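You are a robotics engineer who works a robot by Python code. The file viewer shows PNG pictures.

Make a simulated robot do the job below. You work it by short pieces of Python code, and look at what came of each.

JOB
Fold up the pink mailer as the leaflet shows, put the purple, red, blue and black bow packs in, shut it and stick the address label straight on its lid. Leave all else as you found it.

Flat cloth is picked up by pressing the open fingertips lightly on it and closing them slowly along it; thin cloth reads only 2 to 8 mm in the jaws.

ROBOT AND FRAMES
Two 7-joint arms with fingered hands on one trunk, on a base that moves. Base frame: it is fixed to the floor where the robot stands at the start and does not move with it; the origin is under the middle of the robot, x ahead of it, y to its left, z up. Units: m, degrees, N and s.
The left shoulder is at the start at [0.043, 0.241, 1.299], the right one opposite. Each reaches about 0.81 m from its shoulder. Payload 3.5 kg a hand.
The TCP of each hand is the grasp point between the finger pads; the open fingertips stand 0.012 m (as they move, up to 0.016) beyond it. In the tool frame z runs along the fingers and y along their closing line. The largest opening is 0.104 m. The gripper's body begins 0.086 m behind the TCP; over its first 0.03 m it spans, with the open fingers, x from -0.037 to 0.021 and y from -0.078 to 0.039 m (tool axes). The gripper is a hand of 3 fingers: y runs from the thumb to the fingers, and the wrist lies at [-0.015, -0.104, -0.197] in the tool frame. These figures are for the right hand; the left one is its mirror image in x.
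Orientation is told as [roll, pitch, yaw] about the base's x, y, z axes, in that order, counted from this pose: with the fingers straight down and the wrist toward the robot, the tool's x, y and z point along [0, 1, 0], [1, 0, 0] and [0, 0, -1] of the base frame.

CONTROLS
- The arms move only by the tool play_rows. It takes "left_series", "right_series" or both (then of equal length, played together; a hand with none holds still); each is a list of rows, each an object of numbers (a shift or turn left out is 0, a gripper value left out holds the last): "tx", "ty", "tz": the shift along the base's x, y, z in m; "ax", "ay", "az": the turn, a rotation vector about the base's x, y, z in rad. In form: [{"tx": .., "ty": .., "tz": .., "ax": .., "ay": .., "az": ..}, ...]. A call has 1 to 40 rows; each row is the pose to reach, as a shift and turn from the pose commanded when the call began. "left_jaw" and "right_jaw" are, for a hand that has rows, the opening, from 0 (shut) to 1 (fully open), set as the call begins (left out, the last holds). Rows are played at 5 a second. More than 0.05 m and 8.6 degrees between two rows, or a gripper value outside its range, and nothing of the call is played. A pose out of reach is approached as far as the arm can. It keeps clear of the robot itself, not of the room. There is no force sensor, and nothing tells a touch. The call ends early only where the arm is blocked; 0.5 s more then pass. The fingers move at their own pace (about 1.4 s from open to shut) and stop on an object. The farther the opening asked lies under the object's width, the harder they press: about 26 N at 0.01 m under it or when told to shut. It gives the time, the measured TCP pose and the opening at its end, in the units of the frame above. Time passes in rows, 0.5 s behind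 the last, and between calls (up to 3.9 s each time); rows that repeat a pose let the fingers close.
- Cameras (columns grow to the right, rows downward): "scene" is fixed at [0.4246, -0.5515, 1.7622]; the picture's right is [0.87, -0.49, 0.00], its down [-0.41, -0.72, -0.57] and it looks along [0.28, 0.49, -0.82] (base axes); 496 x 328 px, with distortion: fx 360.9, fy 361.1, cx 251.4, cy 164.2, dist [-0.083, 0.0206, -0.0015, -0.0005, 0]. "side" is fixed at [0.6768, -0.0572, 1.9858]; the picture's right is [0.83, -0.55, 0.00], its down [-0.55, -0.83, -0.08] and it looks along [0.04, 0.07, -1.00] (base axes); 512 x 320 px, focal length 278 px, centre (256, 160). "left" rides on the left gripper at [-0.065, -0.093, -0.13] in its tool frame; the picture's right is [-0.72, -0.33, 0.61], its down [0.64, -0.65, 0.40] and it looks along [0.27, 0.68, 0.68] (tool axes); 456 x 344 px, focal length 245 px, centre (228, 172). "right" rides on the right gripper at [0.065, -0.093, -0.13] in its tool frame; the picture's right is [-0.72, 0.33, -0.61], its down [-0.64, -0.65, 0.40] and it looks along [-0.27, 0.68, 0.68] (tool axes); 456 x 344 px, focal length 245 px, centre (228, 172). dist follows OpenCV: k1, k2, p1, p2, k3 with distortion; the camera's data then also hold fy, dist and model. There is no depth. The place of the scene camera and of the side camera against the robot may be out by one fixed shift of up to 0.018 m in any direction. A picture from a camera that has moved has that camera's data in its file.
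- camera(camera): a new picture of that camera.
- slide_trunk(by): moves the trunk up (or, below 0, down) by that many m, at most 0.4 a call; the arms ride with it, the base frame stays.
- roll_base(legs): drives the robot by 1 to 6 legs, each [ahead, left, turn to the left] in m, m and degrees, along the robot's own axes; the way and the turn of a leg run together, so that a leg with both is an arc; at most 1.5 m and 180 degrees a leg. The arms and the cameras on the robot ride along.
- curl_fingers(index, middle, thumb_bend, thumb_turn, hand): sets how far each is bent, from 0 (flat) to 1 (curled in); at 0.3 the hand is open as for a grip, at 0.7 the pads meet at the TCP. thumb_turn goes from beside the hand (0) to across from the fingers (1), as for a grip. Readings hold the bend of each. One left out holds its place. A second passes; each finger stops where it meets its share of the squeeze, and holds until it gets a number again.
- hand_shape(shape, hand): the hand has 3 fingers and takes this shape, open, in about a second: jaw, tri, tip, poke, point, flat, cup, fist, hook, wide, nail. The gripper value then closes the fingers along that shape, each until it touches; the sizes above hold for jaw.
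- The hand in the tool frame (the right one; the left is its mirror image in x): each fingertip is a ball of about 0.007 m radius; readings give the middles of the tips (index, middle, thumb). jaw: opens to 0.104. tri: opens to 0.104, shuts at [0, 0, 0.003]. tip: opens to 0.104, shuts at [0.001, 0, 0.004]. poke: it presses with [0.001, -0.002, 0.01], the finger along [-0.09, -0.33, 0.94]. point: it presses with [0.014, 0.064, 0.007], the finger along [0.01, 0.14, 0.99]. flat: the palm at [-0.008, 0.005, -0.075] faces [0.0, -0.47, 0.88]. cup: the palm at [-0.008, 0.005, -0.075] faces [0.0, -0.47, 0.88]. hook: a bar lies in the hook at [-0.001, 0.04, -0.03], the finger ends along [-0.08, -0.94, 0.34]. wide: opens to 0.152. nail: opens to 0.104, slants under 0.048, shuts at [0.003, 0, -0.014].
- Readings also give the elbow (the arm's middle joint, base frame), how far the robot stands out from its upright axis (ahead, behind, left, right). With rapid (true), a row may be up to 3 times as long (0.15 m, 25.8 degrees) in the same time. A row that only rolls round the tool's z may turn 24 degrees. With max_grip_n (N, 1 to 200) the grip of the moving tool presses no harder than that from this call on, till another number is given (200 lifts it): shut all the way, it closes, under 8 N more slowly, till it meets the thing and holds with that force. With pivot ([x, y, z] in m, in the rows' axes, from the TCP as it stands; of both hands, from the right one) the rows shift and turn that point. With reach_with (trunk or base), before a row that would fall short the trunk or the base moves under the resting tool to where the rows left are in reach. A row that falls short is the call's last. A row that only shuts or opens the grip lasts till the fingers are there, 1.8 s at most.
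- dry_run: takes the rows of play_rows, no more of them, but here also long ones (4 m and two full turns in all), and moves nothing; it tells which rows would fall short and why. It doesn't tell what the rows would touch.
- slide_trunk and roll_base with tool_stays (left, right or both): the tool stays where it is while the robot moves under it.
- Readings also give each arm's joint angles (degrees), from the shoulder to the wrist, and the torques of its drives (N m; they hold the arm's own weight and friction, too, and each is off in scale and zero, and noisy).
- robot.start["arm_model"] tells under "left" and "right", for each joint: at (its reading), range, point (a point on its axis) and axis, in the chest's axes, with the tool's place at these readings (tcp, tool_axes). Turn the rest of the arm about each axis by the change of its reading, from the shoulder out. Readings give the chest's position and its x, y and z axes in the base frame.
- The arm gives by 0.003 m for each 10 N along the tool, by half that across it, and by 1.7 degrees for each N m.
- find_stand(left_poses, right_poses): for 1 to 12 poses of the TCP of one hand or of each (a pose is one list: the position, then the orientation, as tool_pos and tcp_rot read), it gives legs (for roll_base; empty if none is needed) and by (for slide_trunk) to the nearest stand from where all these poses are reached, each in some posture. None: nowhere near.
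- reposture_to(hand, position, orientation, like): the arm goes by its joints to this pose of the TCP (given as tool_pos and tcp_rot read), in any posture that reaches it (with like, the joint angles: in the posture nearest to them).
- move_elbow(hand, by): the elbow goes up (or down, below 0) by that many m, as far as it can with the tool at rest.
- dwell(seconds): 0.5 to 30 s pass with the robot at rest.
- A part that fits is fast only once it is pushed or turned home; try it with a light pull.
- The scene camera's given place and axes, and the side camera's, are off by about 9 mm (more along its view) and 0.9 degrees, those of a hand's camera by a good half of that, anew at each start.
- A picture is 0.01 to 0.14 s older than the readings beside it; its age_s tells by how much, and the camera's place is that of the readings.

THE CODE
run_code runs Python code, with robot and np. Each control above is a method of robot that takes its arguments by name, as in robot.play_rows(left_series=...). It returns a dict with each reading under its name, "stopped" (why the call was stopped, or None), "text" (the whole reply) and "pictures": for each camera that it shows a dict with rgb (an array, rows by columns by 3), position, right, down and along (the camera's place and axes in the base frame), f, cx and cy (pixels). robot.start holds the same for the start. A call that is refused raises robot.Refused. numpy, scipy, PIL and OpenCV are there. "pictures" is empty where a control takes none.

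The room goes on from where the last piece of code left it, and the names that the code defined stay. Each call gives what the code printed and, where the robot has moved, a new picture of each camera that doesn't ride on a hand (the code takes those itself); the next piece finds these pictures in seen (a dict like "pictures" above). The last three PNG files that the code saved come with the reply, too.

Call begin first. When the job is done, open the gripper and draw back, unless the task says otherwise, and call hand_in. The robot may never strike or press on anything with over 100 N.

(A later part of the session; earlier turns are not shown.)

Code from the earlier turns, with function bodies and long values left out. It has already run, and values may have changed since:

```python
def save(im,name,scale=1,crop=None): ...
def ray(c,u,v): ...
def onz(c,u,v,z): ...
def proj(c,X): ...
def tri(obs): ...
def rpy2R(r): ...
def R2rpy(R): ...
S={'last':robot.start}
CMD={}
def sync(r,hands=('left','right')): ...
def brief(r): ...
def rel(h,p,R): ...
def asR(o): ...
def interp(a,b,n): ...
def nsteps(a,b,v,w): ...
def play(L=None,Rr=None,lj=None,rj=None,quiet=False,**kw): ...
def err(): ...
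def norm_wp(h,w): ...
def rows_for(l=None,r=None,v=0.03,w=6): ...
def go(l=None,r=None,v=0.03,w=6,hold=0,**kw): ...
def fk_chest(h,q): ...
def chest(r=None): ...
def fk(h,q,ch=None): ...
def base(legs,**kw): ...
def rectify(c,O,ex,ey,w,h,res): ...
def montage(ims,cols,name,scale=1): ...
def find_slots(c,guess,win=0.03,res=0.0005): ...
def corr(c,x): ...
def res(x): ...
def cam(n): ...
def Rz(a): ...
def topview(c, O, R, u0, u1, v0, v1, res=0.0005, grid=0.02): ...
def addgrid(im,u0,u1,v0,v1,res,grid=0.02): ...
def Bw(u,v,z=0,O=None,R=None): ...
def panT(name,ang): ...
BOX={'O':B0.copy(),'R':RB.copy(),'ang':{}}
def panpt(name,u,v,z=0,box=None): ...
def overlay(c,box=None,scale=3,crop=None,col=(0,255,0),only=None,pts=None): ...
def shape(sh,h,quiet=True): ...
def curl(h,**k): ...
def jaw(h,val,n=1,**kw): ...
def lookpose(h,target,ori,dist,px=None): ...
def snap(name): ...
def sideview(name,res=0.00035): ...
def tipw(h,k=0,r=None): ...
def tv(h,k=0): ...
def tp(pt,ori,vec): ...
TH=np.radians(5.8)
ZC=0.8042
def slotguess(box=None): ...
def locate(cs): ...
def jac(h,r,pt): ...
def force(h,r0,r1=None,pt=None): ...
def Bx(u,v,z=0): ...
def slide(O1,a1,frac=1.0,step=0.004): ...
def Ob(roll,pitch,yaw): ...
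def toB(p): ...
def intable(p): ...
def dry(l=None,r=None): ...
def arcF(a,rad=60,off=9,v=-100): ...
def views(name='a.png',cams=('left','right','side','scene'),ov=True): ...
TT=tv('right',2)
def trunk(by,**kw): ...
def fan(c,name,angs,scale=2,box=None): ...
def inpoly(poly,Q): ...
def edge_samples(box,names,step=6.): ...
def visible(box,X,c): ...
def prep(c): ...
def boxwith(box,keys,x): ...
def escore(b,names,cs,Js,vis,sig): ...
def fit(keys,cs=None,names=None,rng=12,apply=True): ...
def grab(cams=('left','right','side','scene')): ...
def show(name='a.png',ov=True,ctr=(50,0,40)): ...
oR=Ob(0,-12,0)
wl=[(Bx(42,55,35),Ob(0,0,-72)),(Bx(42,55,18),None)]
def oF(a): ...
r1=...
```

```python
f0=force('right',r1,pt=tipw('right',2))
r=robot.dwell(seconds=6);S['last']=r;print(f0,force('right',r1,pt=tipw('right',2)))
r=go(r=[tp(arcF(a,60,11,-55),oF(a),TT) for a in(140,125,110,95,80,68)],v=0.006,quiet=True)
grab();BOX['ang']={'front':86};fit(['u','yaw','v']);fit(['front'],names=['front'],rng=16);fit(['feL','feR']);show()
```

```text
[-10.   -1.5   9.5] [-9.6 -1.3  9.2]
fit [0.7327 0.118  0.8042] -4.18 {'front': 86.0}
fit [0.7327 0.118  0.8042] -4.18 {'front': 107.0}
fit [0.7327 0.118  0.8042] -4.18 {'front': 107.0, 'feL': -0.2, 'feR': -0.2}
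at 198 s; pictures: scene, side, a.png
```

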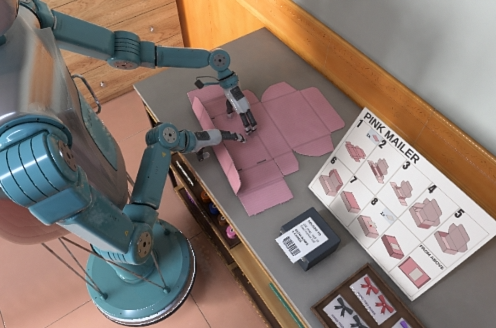

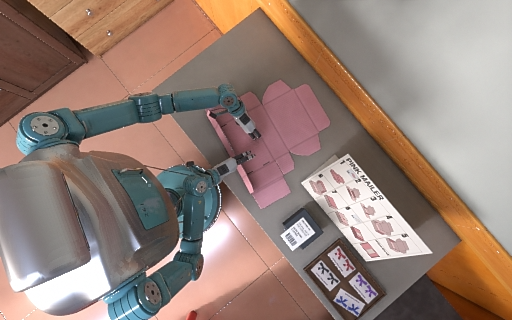

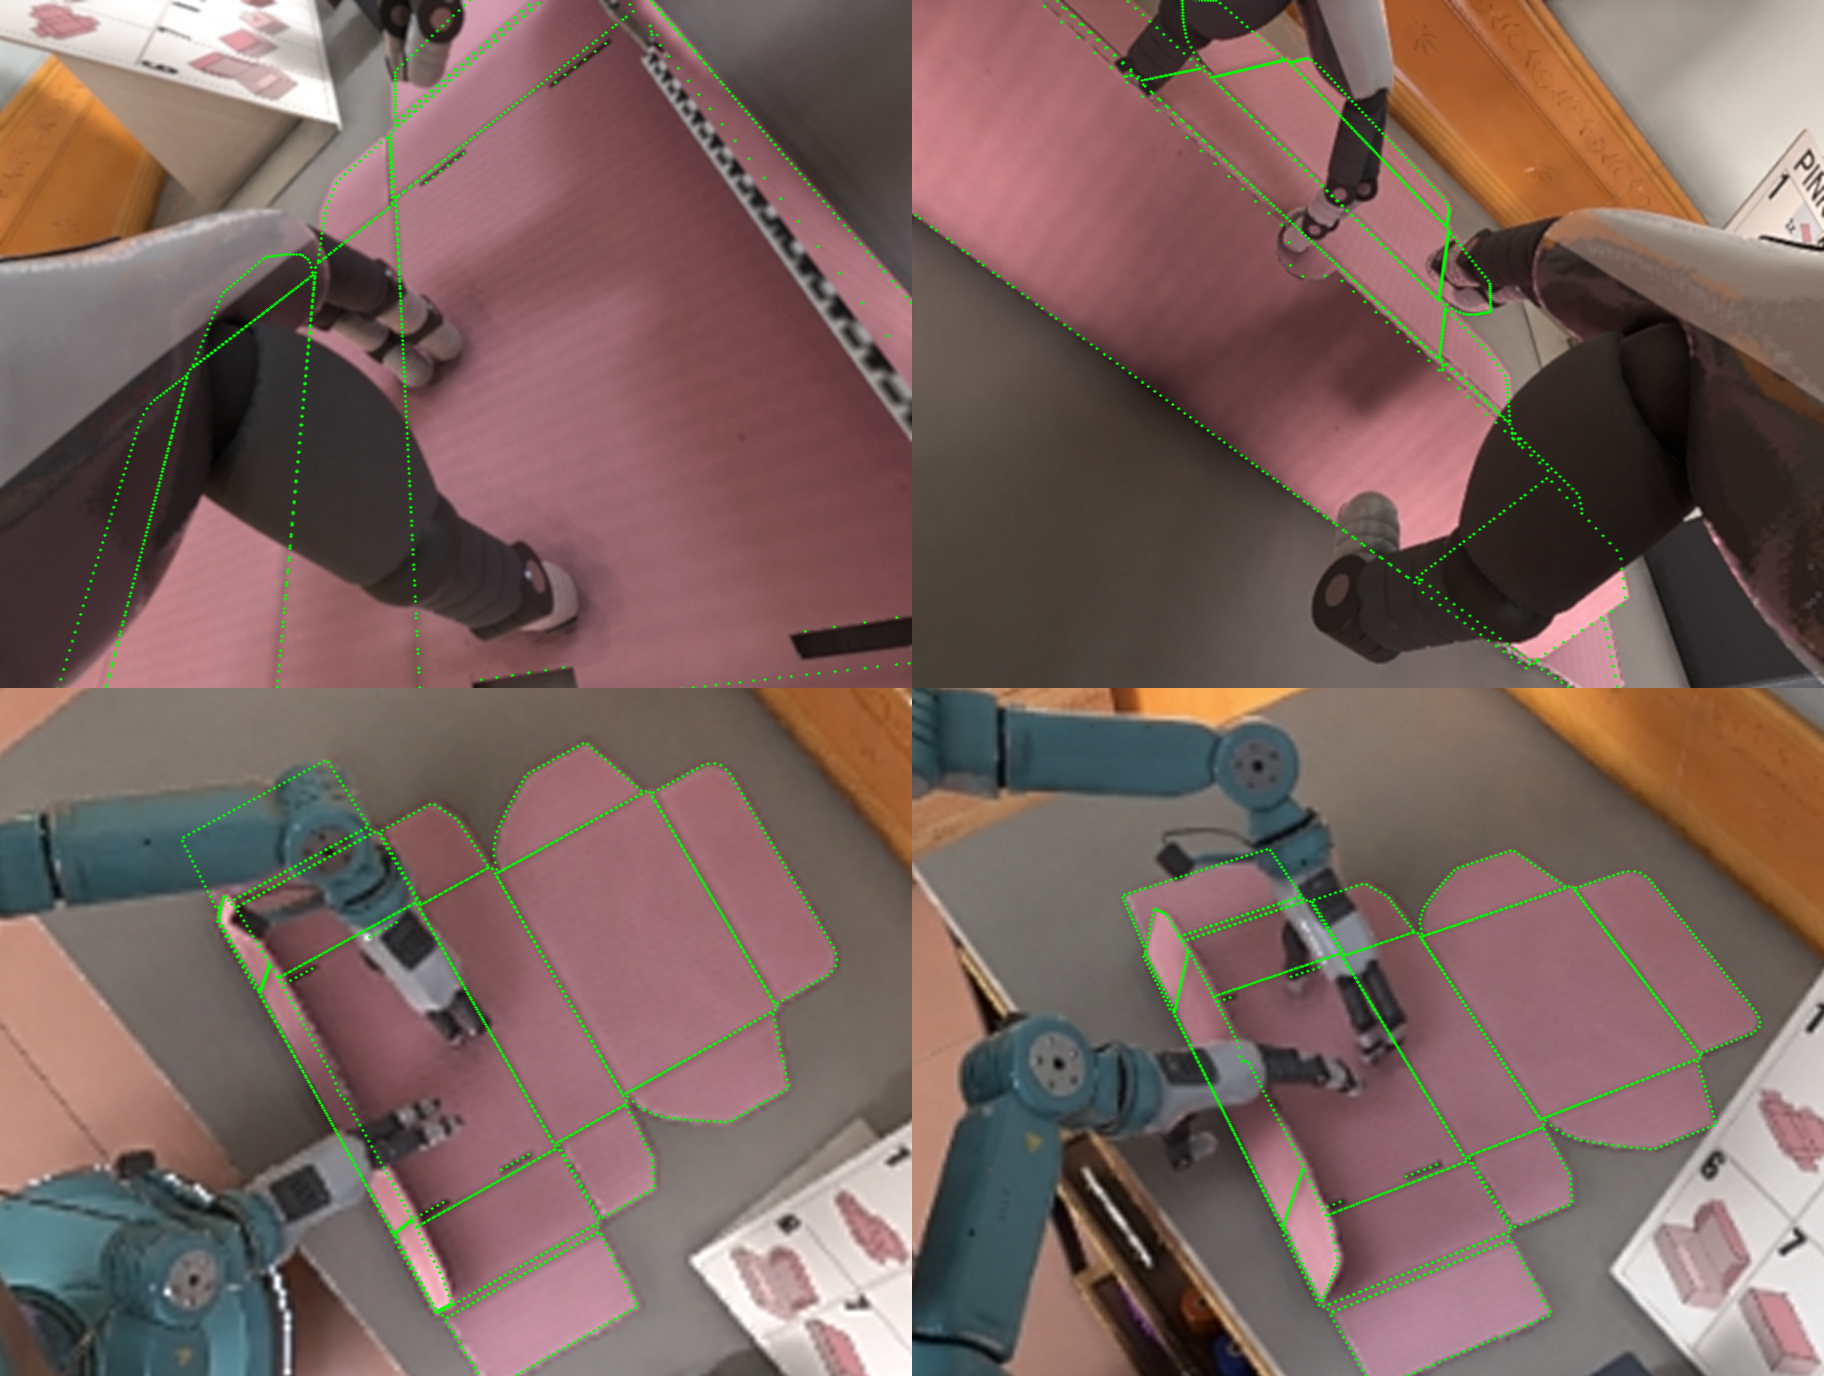

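```python
BOX['ang']={'front':110}
r=go(r=(Bx(-70,-70,130),Ob(0,5,0)),quiet=True)
shape('jaw','right');robot.dwell(seconds=1);jaw('right',0.45,n=3)
def pinchF(a,rad,v,pitch): return (arcF(a,rad,1.5,v),Ob(0,pitch,0))
w=[pinchF(110,110,-70,15),pinchF(110,57,-70,15)]
if dry(r=w+[pinchF(60,57,-70,-20)]):
    r=go(r=w,v=0.015,hold=1);r1=r
    grab();show()
```

```text
right jaw [0.3, 0.29, 0.34, 0.97] [[0.006, 0.0589, 0.0033], [-0.0108, 0.0613, 0.0034], [0.0009, -0.0576, 0.0011]] 0.0992 None
right jaw 0.45 [0.52, 0.52, 0.53, 1.0] [[0.0063, 0.0296, 0.0039], [-0.0102, 0.0301, 0.0037], [-0.0004, -0.0308, 0.0027]] 0.0462 None
every row is in reach
t=206.1 stopped=None
 left: [0.7799 0.1653 0.8146] [0.3, -0.8, -77.7] gap 0.0828 q [46.3, 7.1, -38.0, 45.7, 64.5, -61.0, -67.2]
 right: [0.6671 0.0514 0.8568] [0.0, 14.6, -4.0] gap 0.0461 q [31.7, 11.0, -51.7, 95.6, 10.7, -91.0, 53.8]
 err left [ 2.8 -2.1  7.4] [-0.7 -0.5 -0. ] err right [ 0.3 -1.2 -1.5] [-0.  -0.4  0.2]
at 206 s; pictures: scene, side, a.png
```

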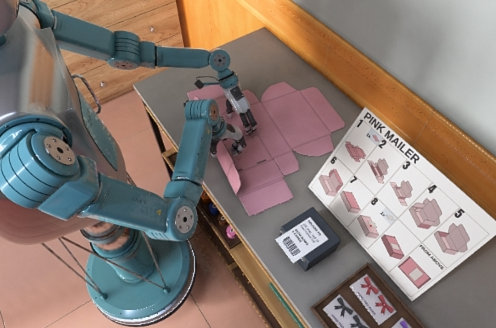

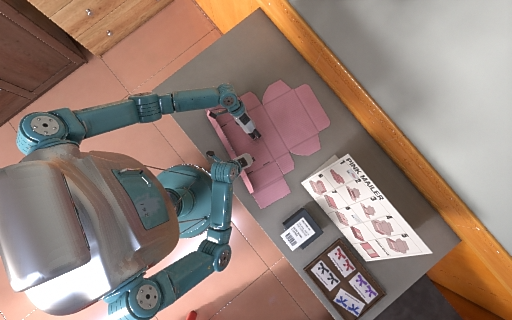

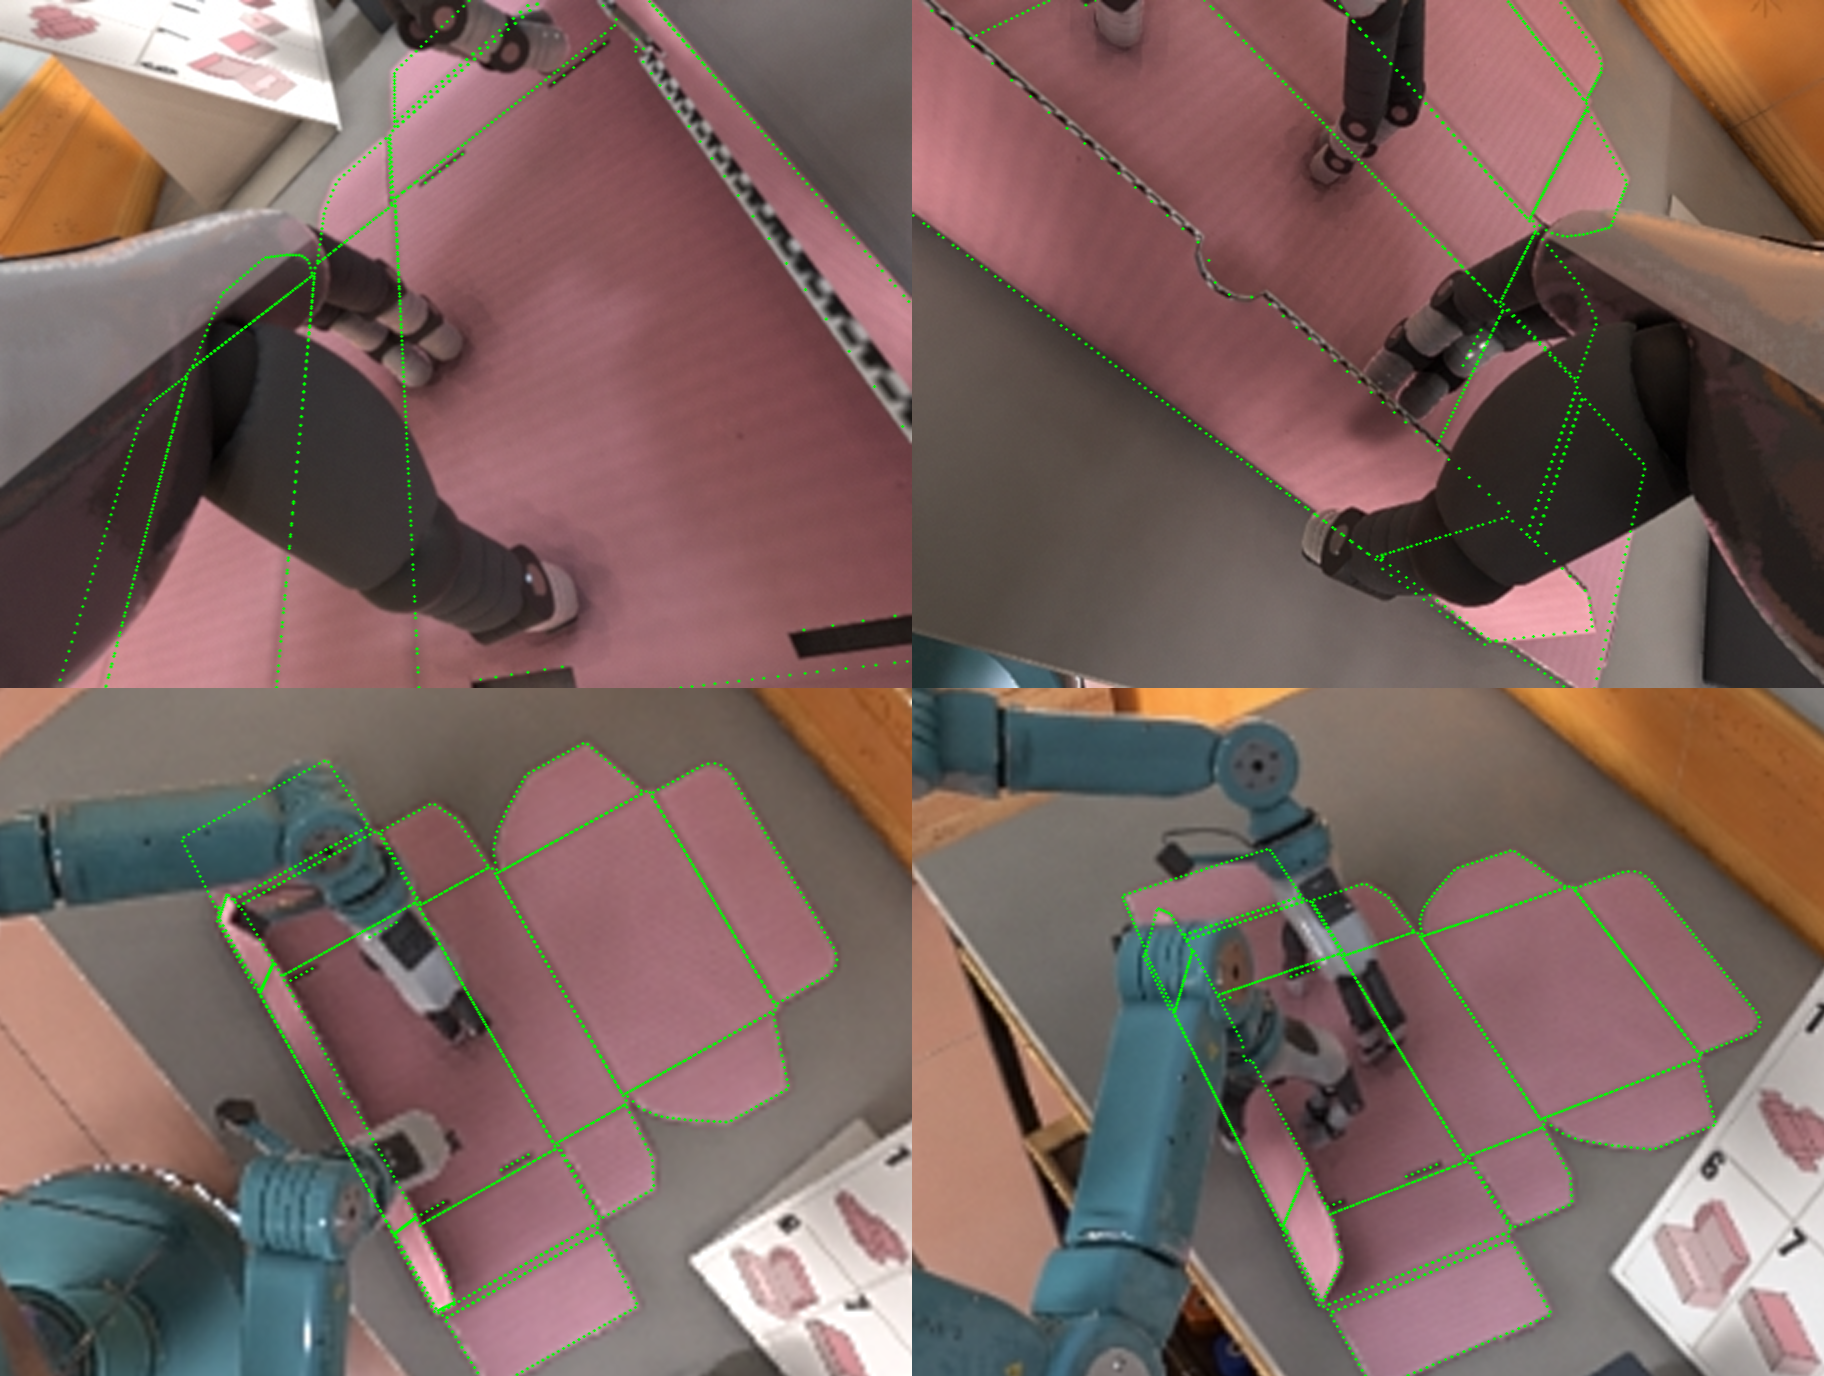

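```python
FT=np.array([-0.002,0.030,0.004])
def pullF(a): return tp(arcF(a,58,-7,-70),Ob(0,np.interp(a,[60,110],[-15,15]),0),FT)
r=go(r=[pullF(a) for a in(112,100,88,75)],v=0.006,quiet=True);print(force('right',r1))
grab(('right','side','scene'));BOX['ang']={'front':78};fit(['u','front'],names=['front','base','sideR','inR'])
r=go(r=[pullF(a) for a in(88,100,112)],v=0.006,quiet=True);print(force('right',r1))
grab();BOX['ang']={'front':100};fit(['u','yaw','v']);fit(['front'],names=['front'],rng=16);show()
```

```text
[ 3.4  0.3 -1.9]
fit [0.7327 0.118  0.8042] -4.18 {'front': 73.5}
[-0.7 -1.1  1.3]
fit [0.7338 0.1156 0.8042] -4.18 {'front': 100.0}
fit [0.7338 0.1156 0.8042] -4.18 {'front': 92.5}
at 211 s; pictures: scene, side, a.png
```

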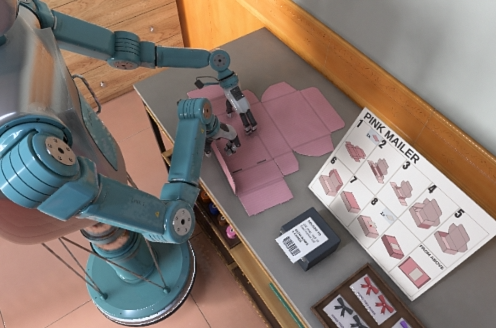

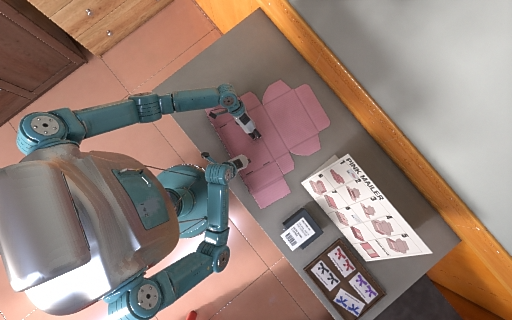

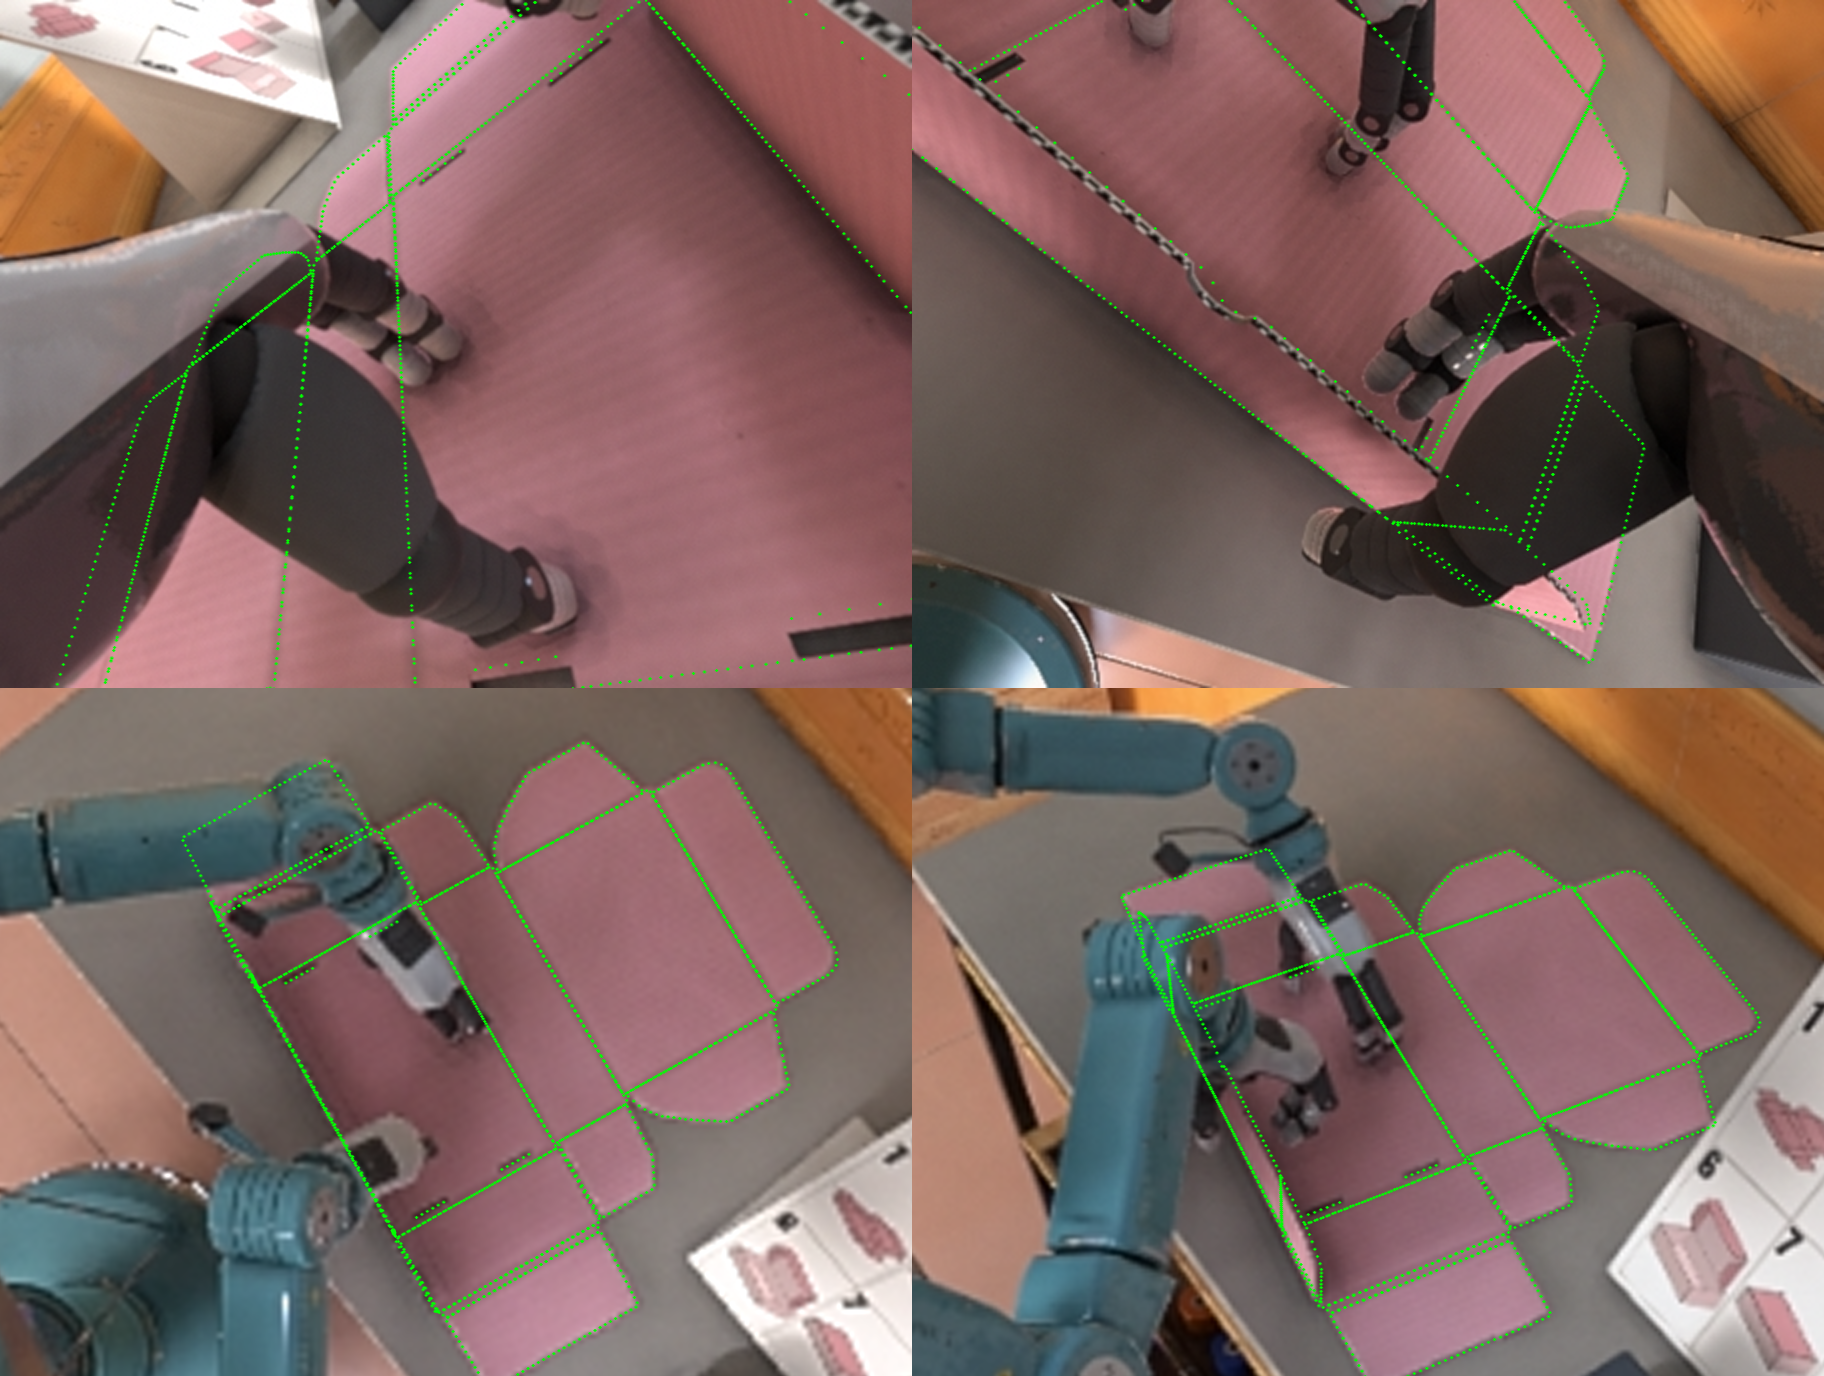

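```python
BOX['ang']={'front':91};BOX['O']=np.array([0.7330,0.1174,ZC])
r=go(r=[(Bx(-85,-70,120),Ob(0,5,0)),([0.64,-0.16,1.0],[0,0,20])],l=[(Bx(42,55,60),None),(Bx(0,60,130),Ob(0,0,-40))],quiet=True)
r=go(l=(Bx(-80,45,110),Ob(0,0,0)),lj=0.4,hold=2)
O2=np.array([0.660,0.215,ZC]);dR=Rz(TH)@BOX['R'].T
g=(Bx(-80.5,45,52),Ob(0,0,0))
g2=(O2+dR@(g[0]-BOX['O']),dR@g[1])
dry(l=[g,g2])
grab();show()
```

```text
t=216.5 stopped=None
 left: [0.6569 0.1671 0.9153] [-0.2, 0.0, -4.0] gap 0.0411 q [17.6, 11.4, -42.9, 117.2, -6.8, -91.4, 41.6]
 right: [ 0.6416 -0.1615  1.0001] [0.1, 0.1, 20.2] gap 0.0454 q [20.3, 62.7, -26.0, 130.7, 48.6, -68.3, 27.9]
 err left [ 0.4 -1.   1.1] [-0.2  0.   0.2] err right [ 1.6 -1.5  0.1] [0.1 0.1 0.2]
every row is in reach
at 217 s; pictures: scene, side, a.png
```

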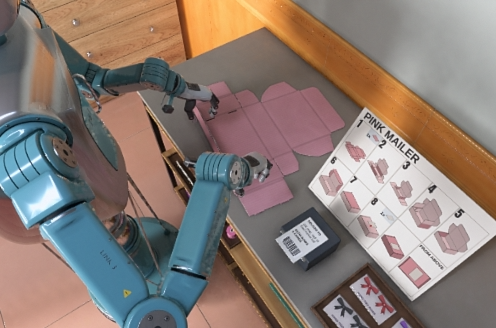

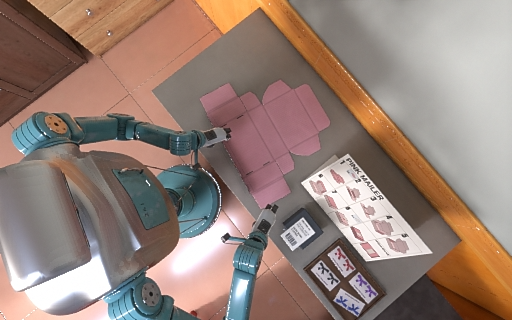

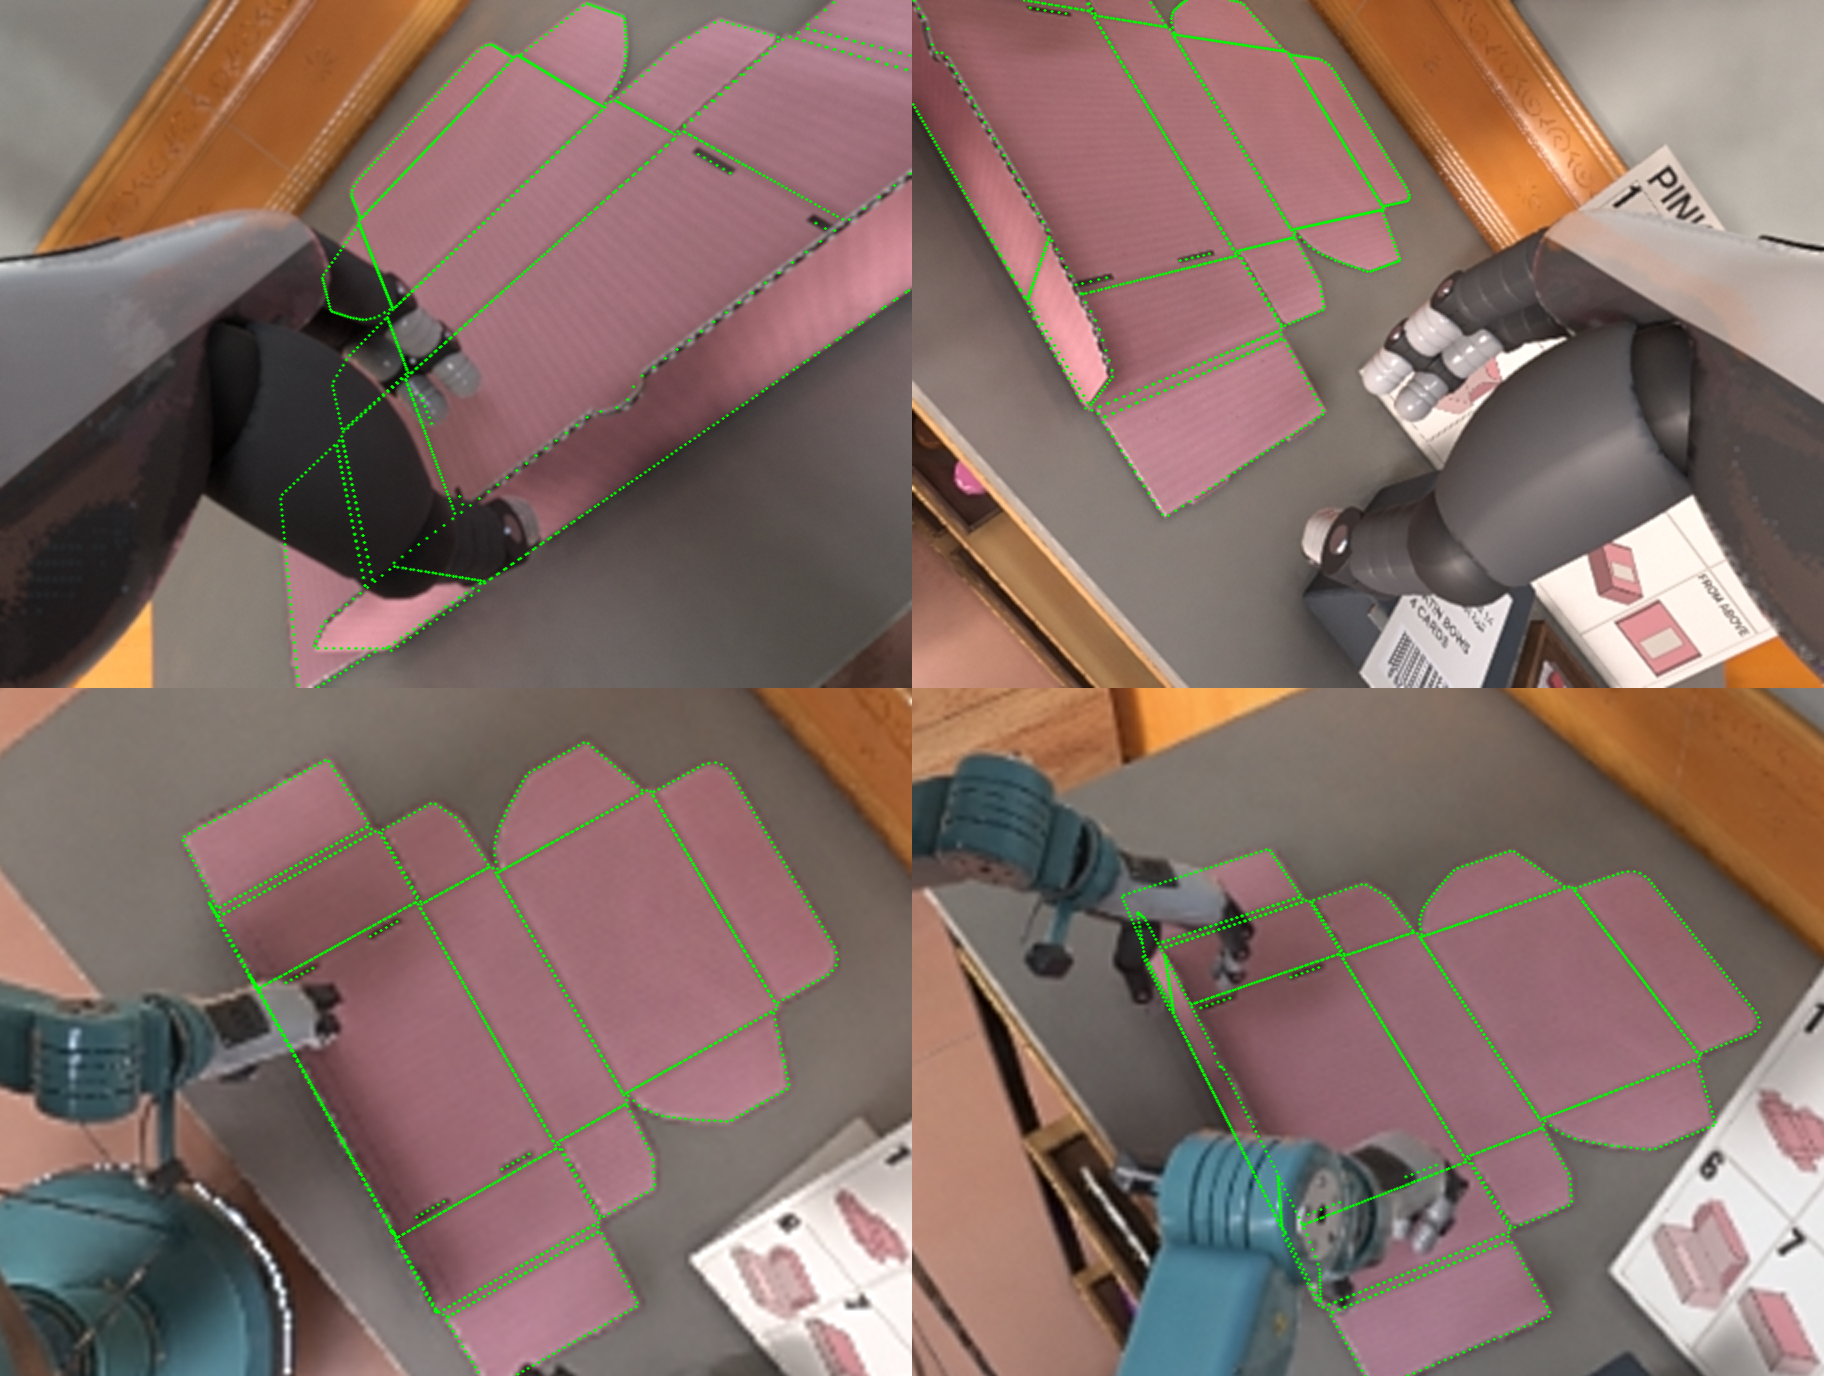

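```python
r=go(l=g,v=0.015,quiet=True)
jaw('left',0.0,n=6,max_grip_n=14)
r=go(l=g2,v=0.005,w=1,hold=1);print(r['left_fingertips'])
BOX['O']=O2.copy();BOX['R']=Rz(TH)
grab();fit(['yaw','v','u','front'],rng=20);show()
```

```text
left jaw 0.0 [0.7, 0.71, 0.69, 1.0] [[-0.0068, 0.0049, 0.0042], [0.0104, 0.006, 0.0017], [-0.0002, -0.0077, 0.0019]] 0.0019 None
t=226.2 stopped=None
 left: [0.5763 0.2508 0.8566] [-0.3, 0.2, 5.6] gap 0.0012 q [-3.2, 24.6, -39.6, 127.7, -15.3, -83.1, 52.9]
 right: [ 0.6414 -0.1617  0.9999] [0.1, 0.1, 20.2] gap 0.0454 q [20.4, 62.7, -25.9, 130.8, 48.7, -68.4, 28.0]
 err left [ 0.9 -0.8  0.4] [-0.3  0.2 -0.2] err right [ 1.4 -1.7 -0.1] [0.1 0.1 0.2]
[[-0.0051, 0.0034, 0.0033], [0.0118, 0.0083, 0.003], [0.001, -0.0092, 0.0033]]
fit [0.6399 0.191  0.8042] -5.0 {'front': 97.0}
at 226 s; pictures: scene, side, a.png
```

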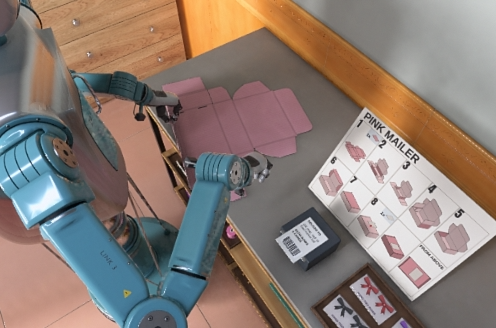

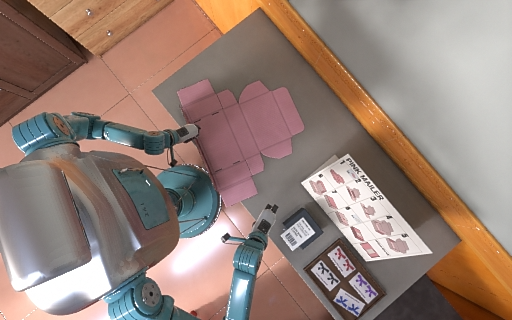

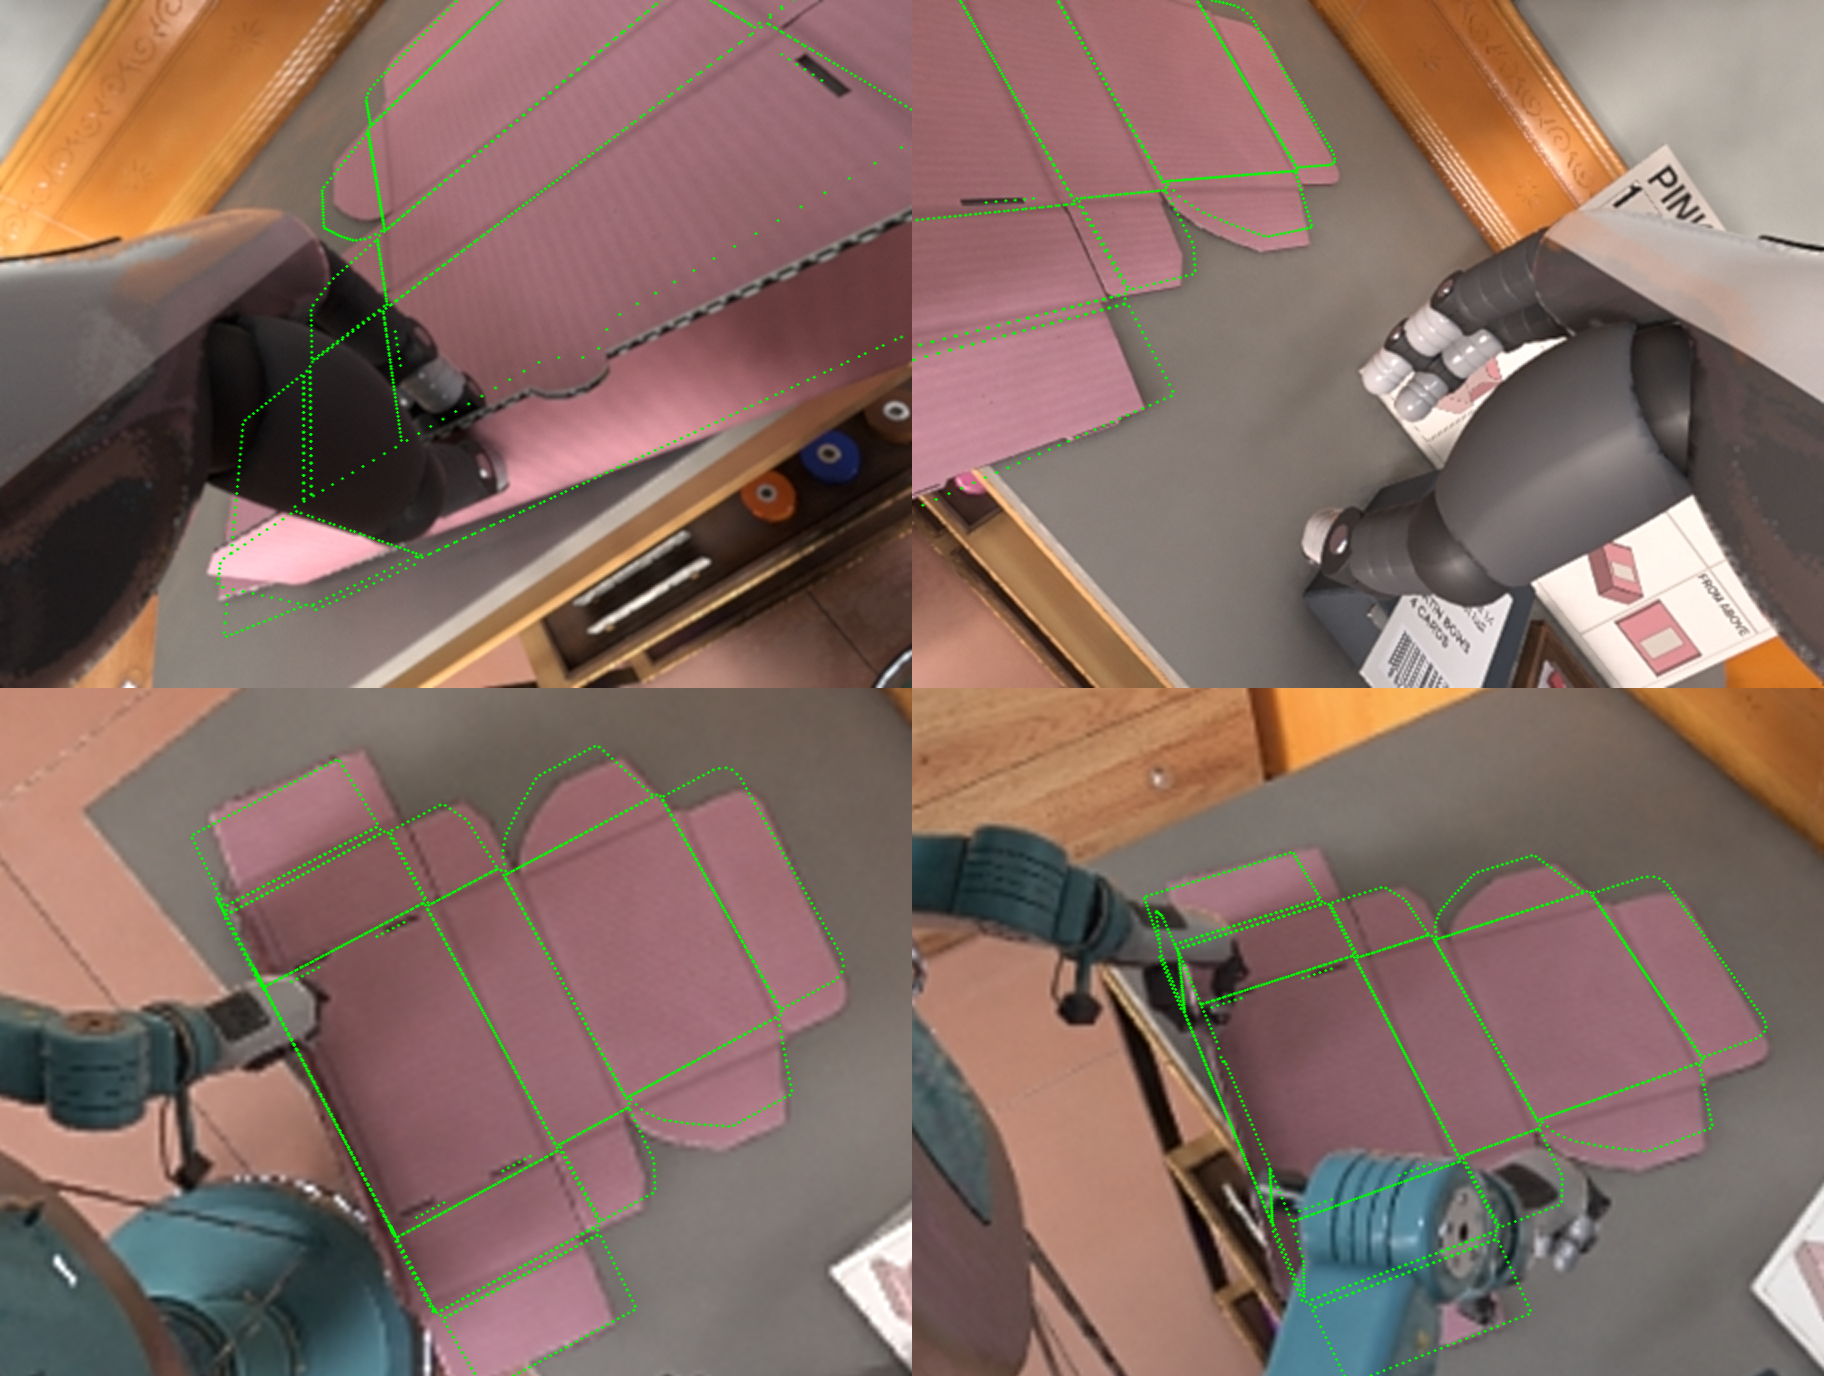

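```python
BOX['R']=Rz(np.radians(-9));BOX['O']=np.array([0.649,0.192,ZC]);BOX['ang']={'front':88}
fit(['yaw','v','u','front']);print(toB(CMD['left'][0]))
w=(CMD['left'][0],Rz(np.radians(13))@CMD['left'][1])
if dry(l=w):
    r=go(l=w,w=1.5,hold=1);print(r['left_fingertips'])
    r=go(l=(None,Rz(np.radians(-8))@CMD['left'][1]),w=2,hold=1,quiet=True)
    gp=CMD['left'][0].copy();gp[2]=ZC;BOX['R']=Rz(np.radians(2));BOX['O']=gp-BOX['R']@np.array([-0.081,0.046,0])
    grab();fit(['yaw','v','u','front'],rng=16);show()
```

```text
fit [0.6392 0.1941 0.8042] -9.6 {'front': 91.8}
[-72.5464  46.1067  52.    ]
every row is in reach
t=228.3 stopped=None
 left: [0.5761 0.2508 0.8565] [-0.1, -0.1, 18.3] gap 0.0019 q [-3.8, 18.1, -39.7, 125.6, -24.1, -90.1, 60.1]
 right: [ 0.6414 -0.1617  0.9999] [0.0, 0.1, 20.2] gap 0.0454 q [20.4, 62.7, -25.9, 130.8, 48.7, -68.4, 28.0]
 err left [ 0.7 -0.8  0.3] [-0.1 -0.1 -0.5] err right [ 1.4 -1.7 -0.1] [-0.   0.1  0.2]
[[-0.0046, 0.0007, 0.0037], [0.0107, 0.0076, 0.0022], [0.0007, -0.0102, 0.0034]]
fit [0.6438 0.2003 0.8042] -4.2 {'front': 92.2}
at 229 s; pictures: scene, side, a.png
```

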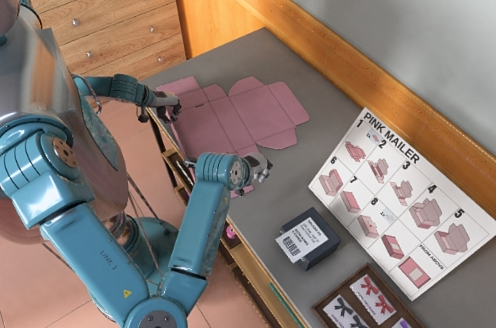

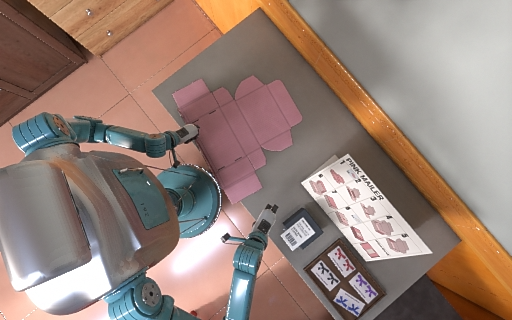

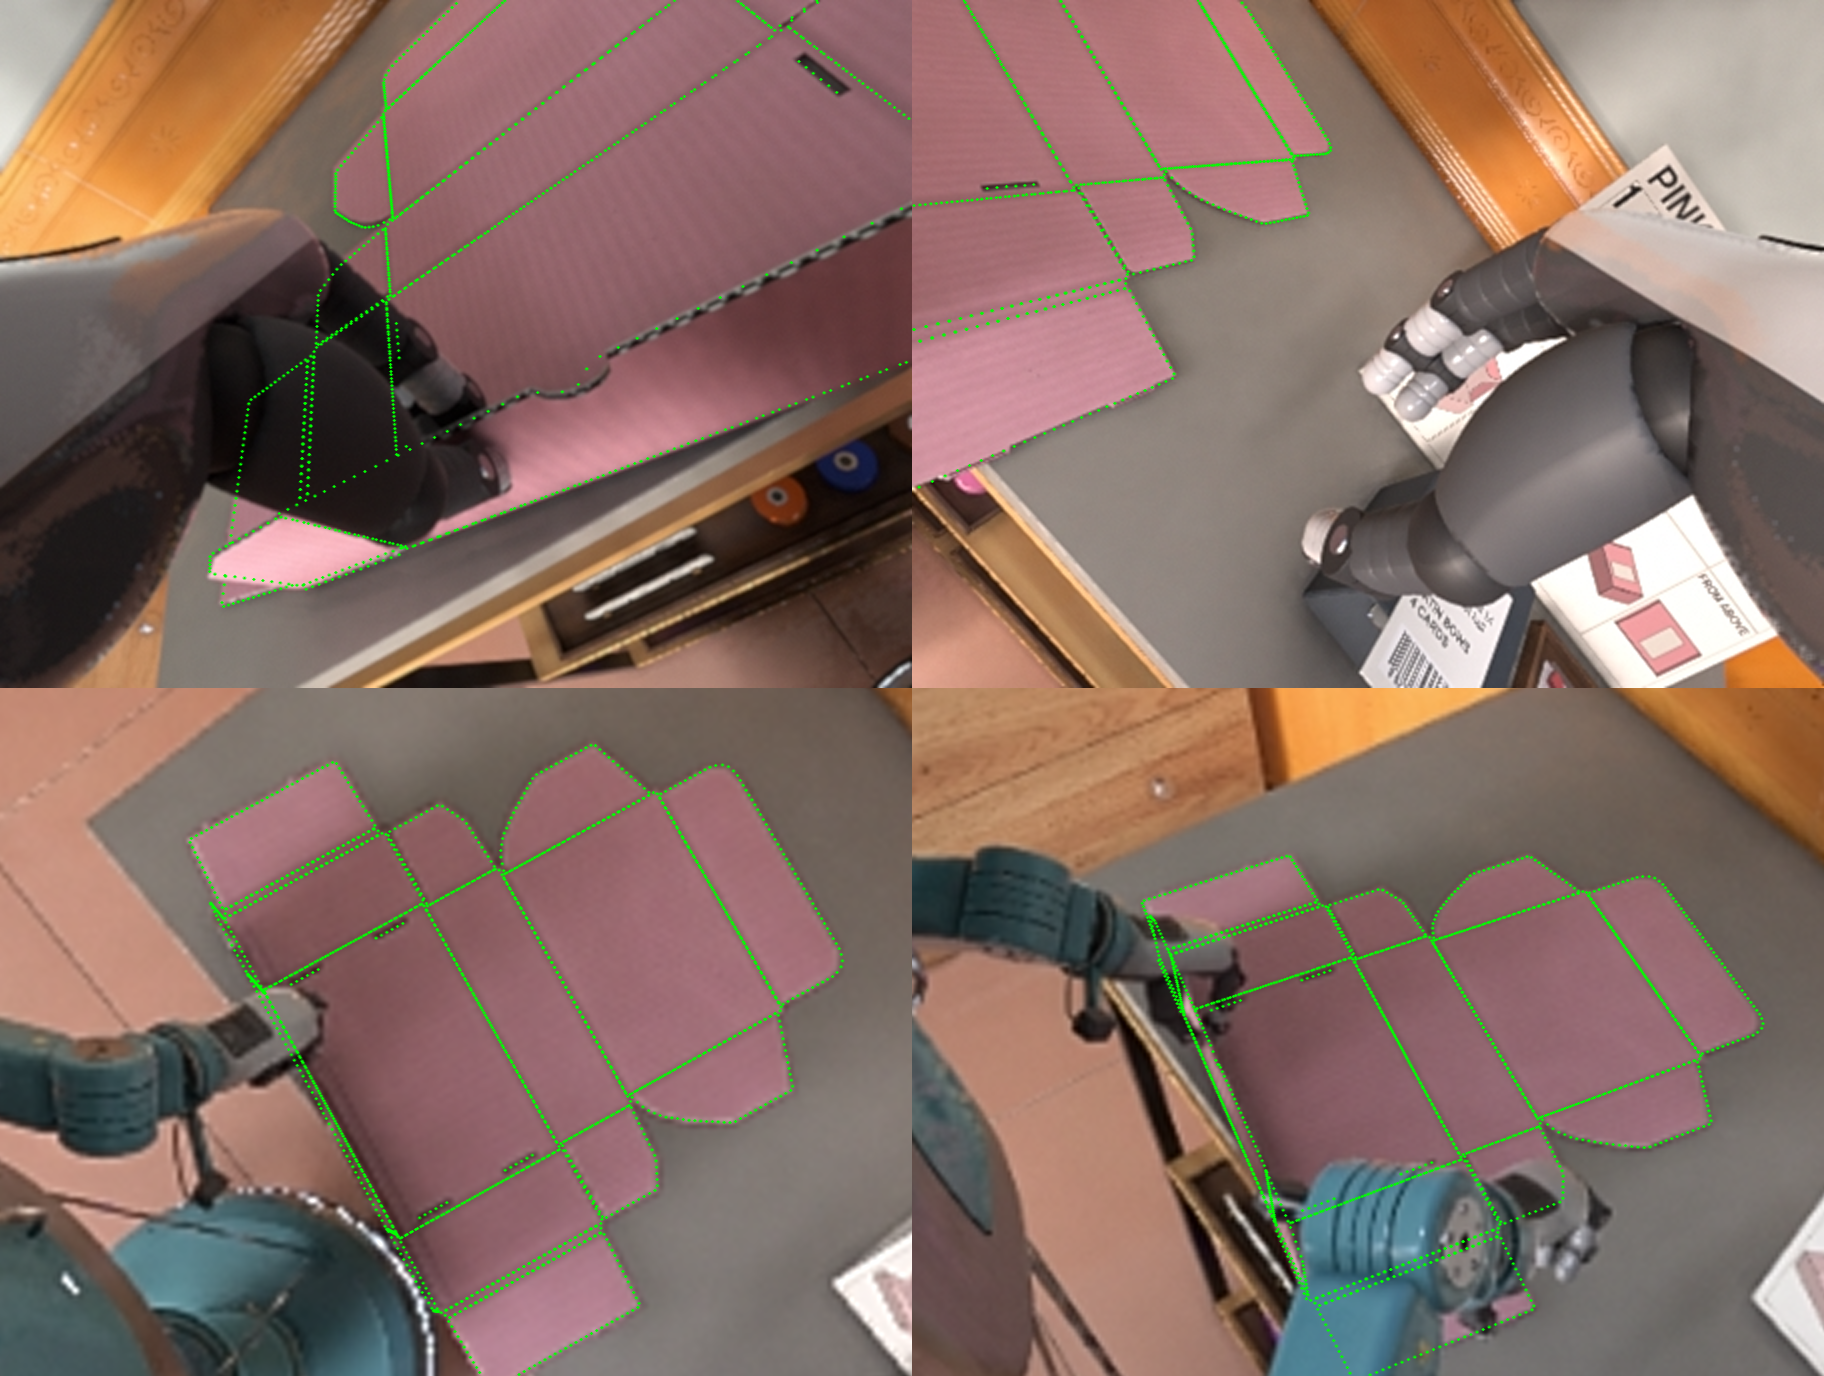

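```python
r=go(l=(CMD['left'][0]+[0.006,0,0],rpy2R([0,0,4])),quiet=True)
r=base([[-0.05,0.05,7.6]],tool_stays='left')
BOX['O']=BOX['O']+[0.005,0,0]
oR=Ob(0,-10,35)
jaw('right',0.0,n=5)
CJ=np.array([0,0,0.004])
w=[tp(Bx(-115,-105,110),oR,CJ),tp(Bx(-115,-105,25),oR,CJ)]
dry(r=w+[tp(Bx(-60,-105,25),oR,CJ)])
```

```text
t=232.6 stopped=None
 left: [0.5818 0.2501 0.8565] [0.1, 0.1, 3.8] gap 0.0017 q [12.8, 10.0, -46.1, 109.3, -12.9, -82.0, 45.5]
 right: [ 0.6216 -0.0588  0.9979] [0.0, 0.3, 27.5] gap 0.0454 q [20.3, 62.7, -26.0, 130.7, 48.6, -68.3, 27.9]
[0.1929, 0.1594, 5.7] [0.2181, 0.1631, 1.2908]
right jaw 0.0 [0.71, 0.72, 0.72, 1.0] [[0.0071, 0.0019, 0.0035], [-0.0097, -0.0004, 0.0029], [-0.0013, -0.0016, 0.0029]] 0.0 None
every row is in reach
at 236 s; pictures: scene, side
```

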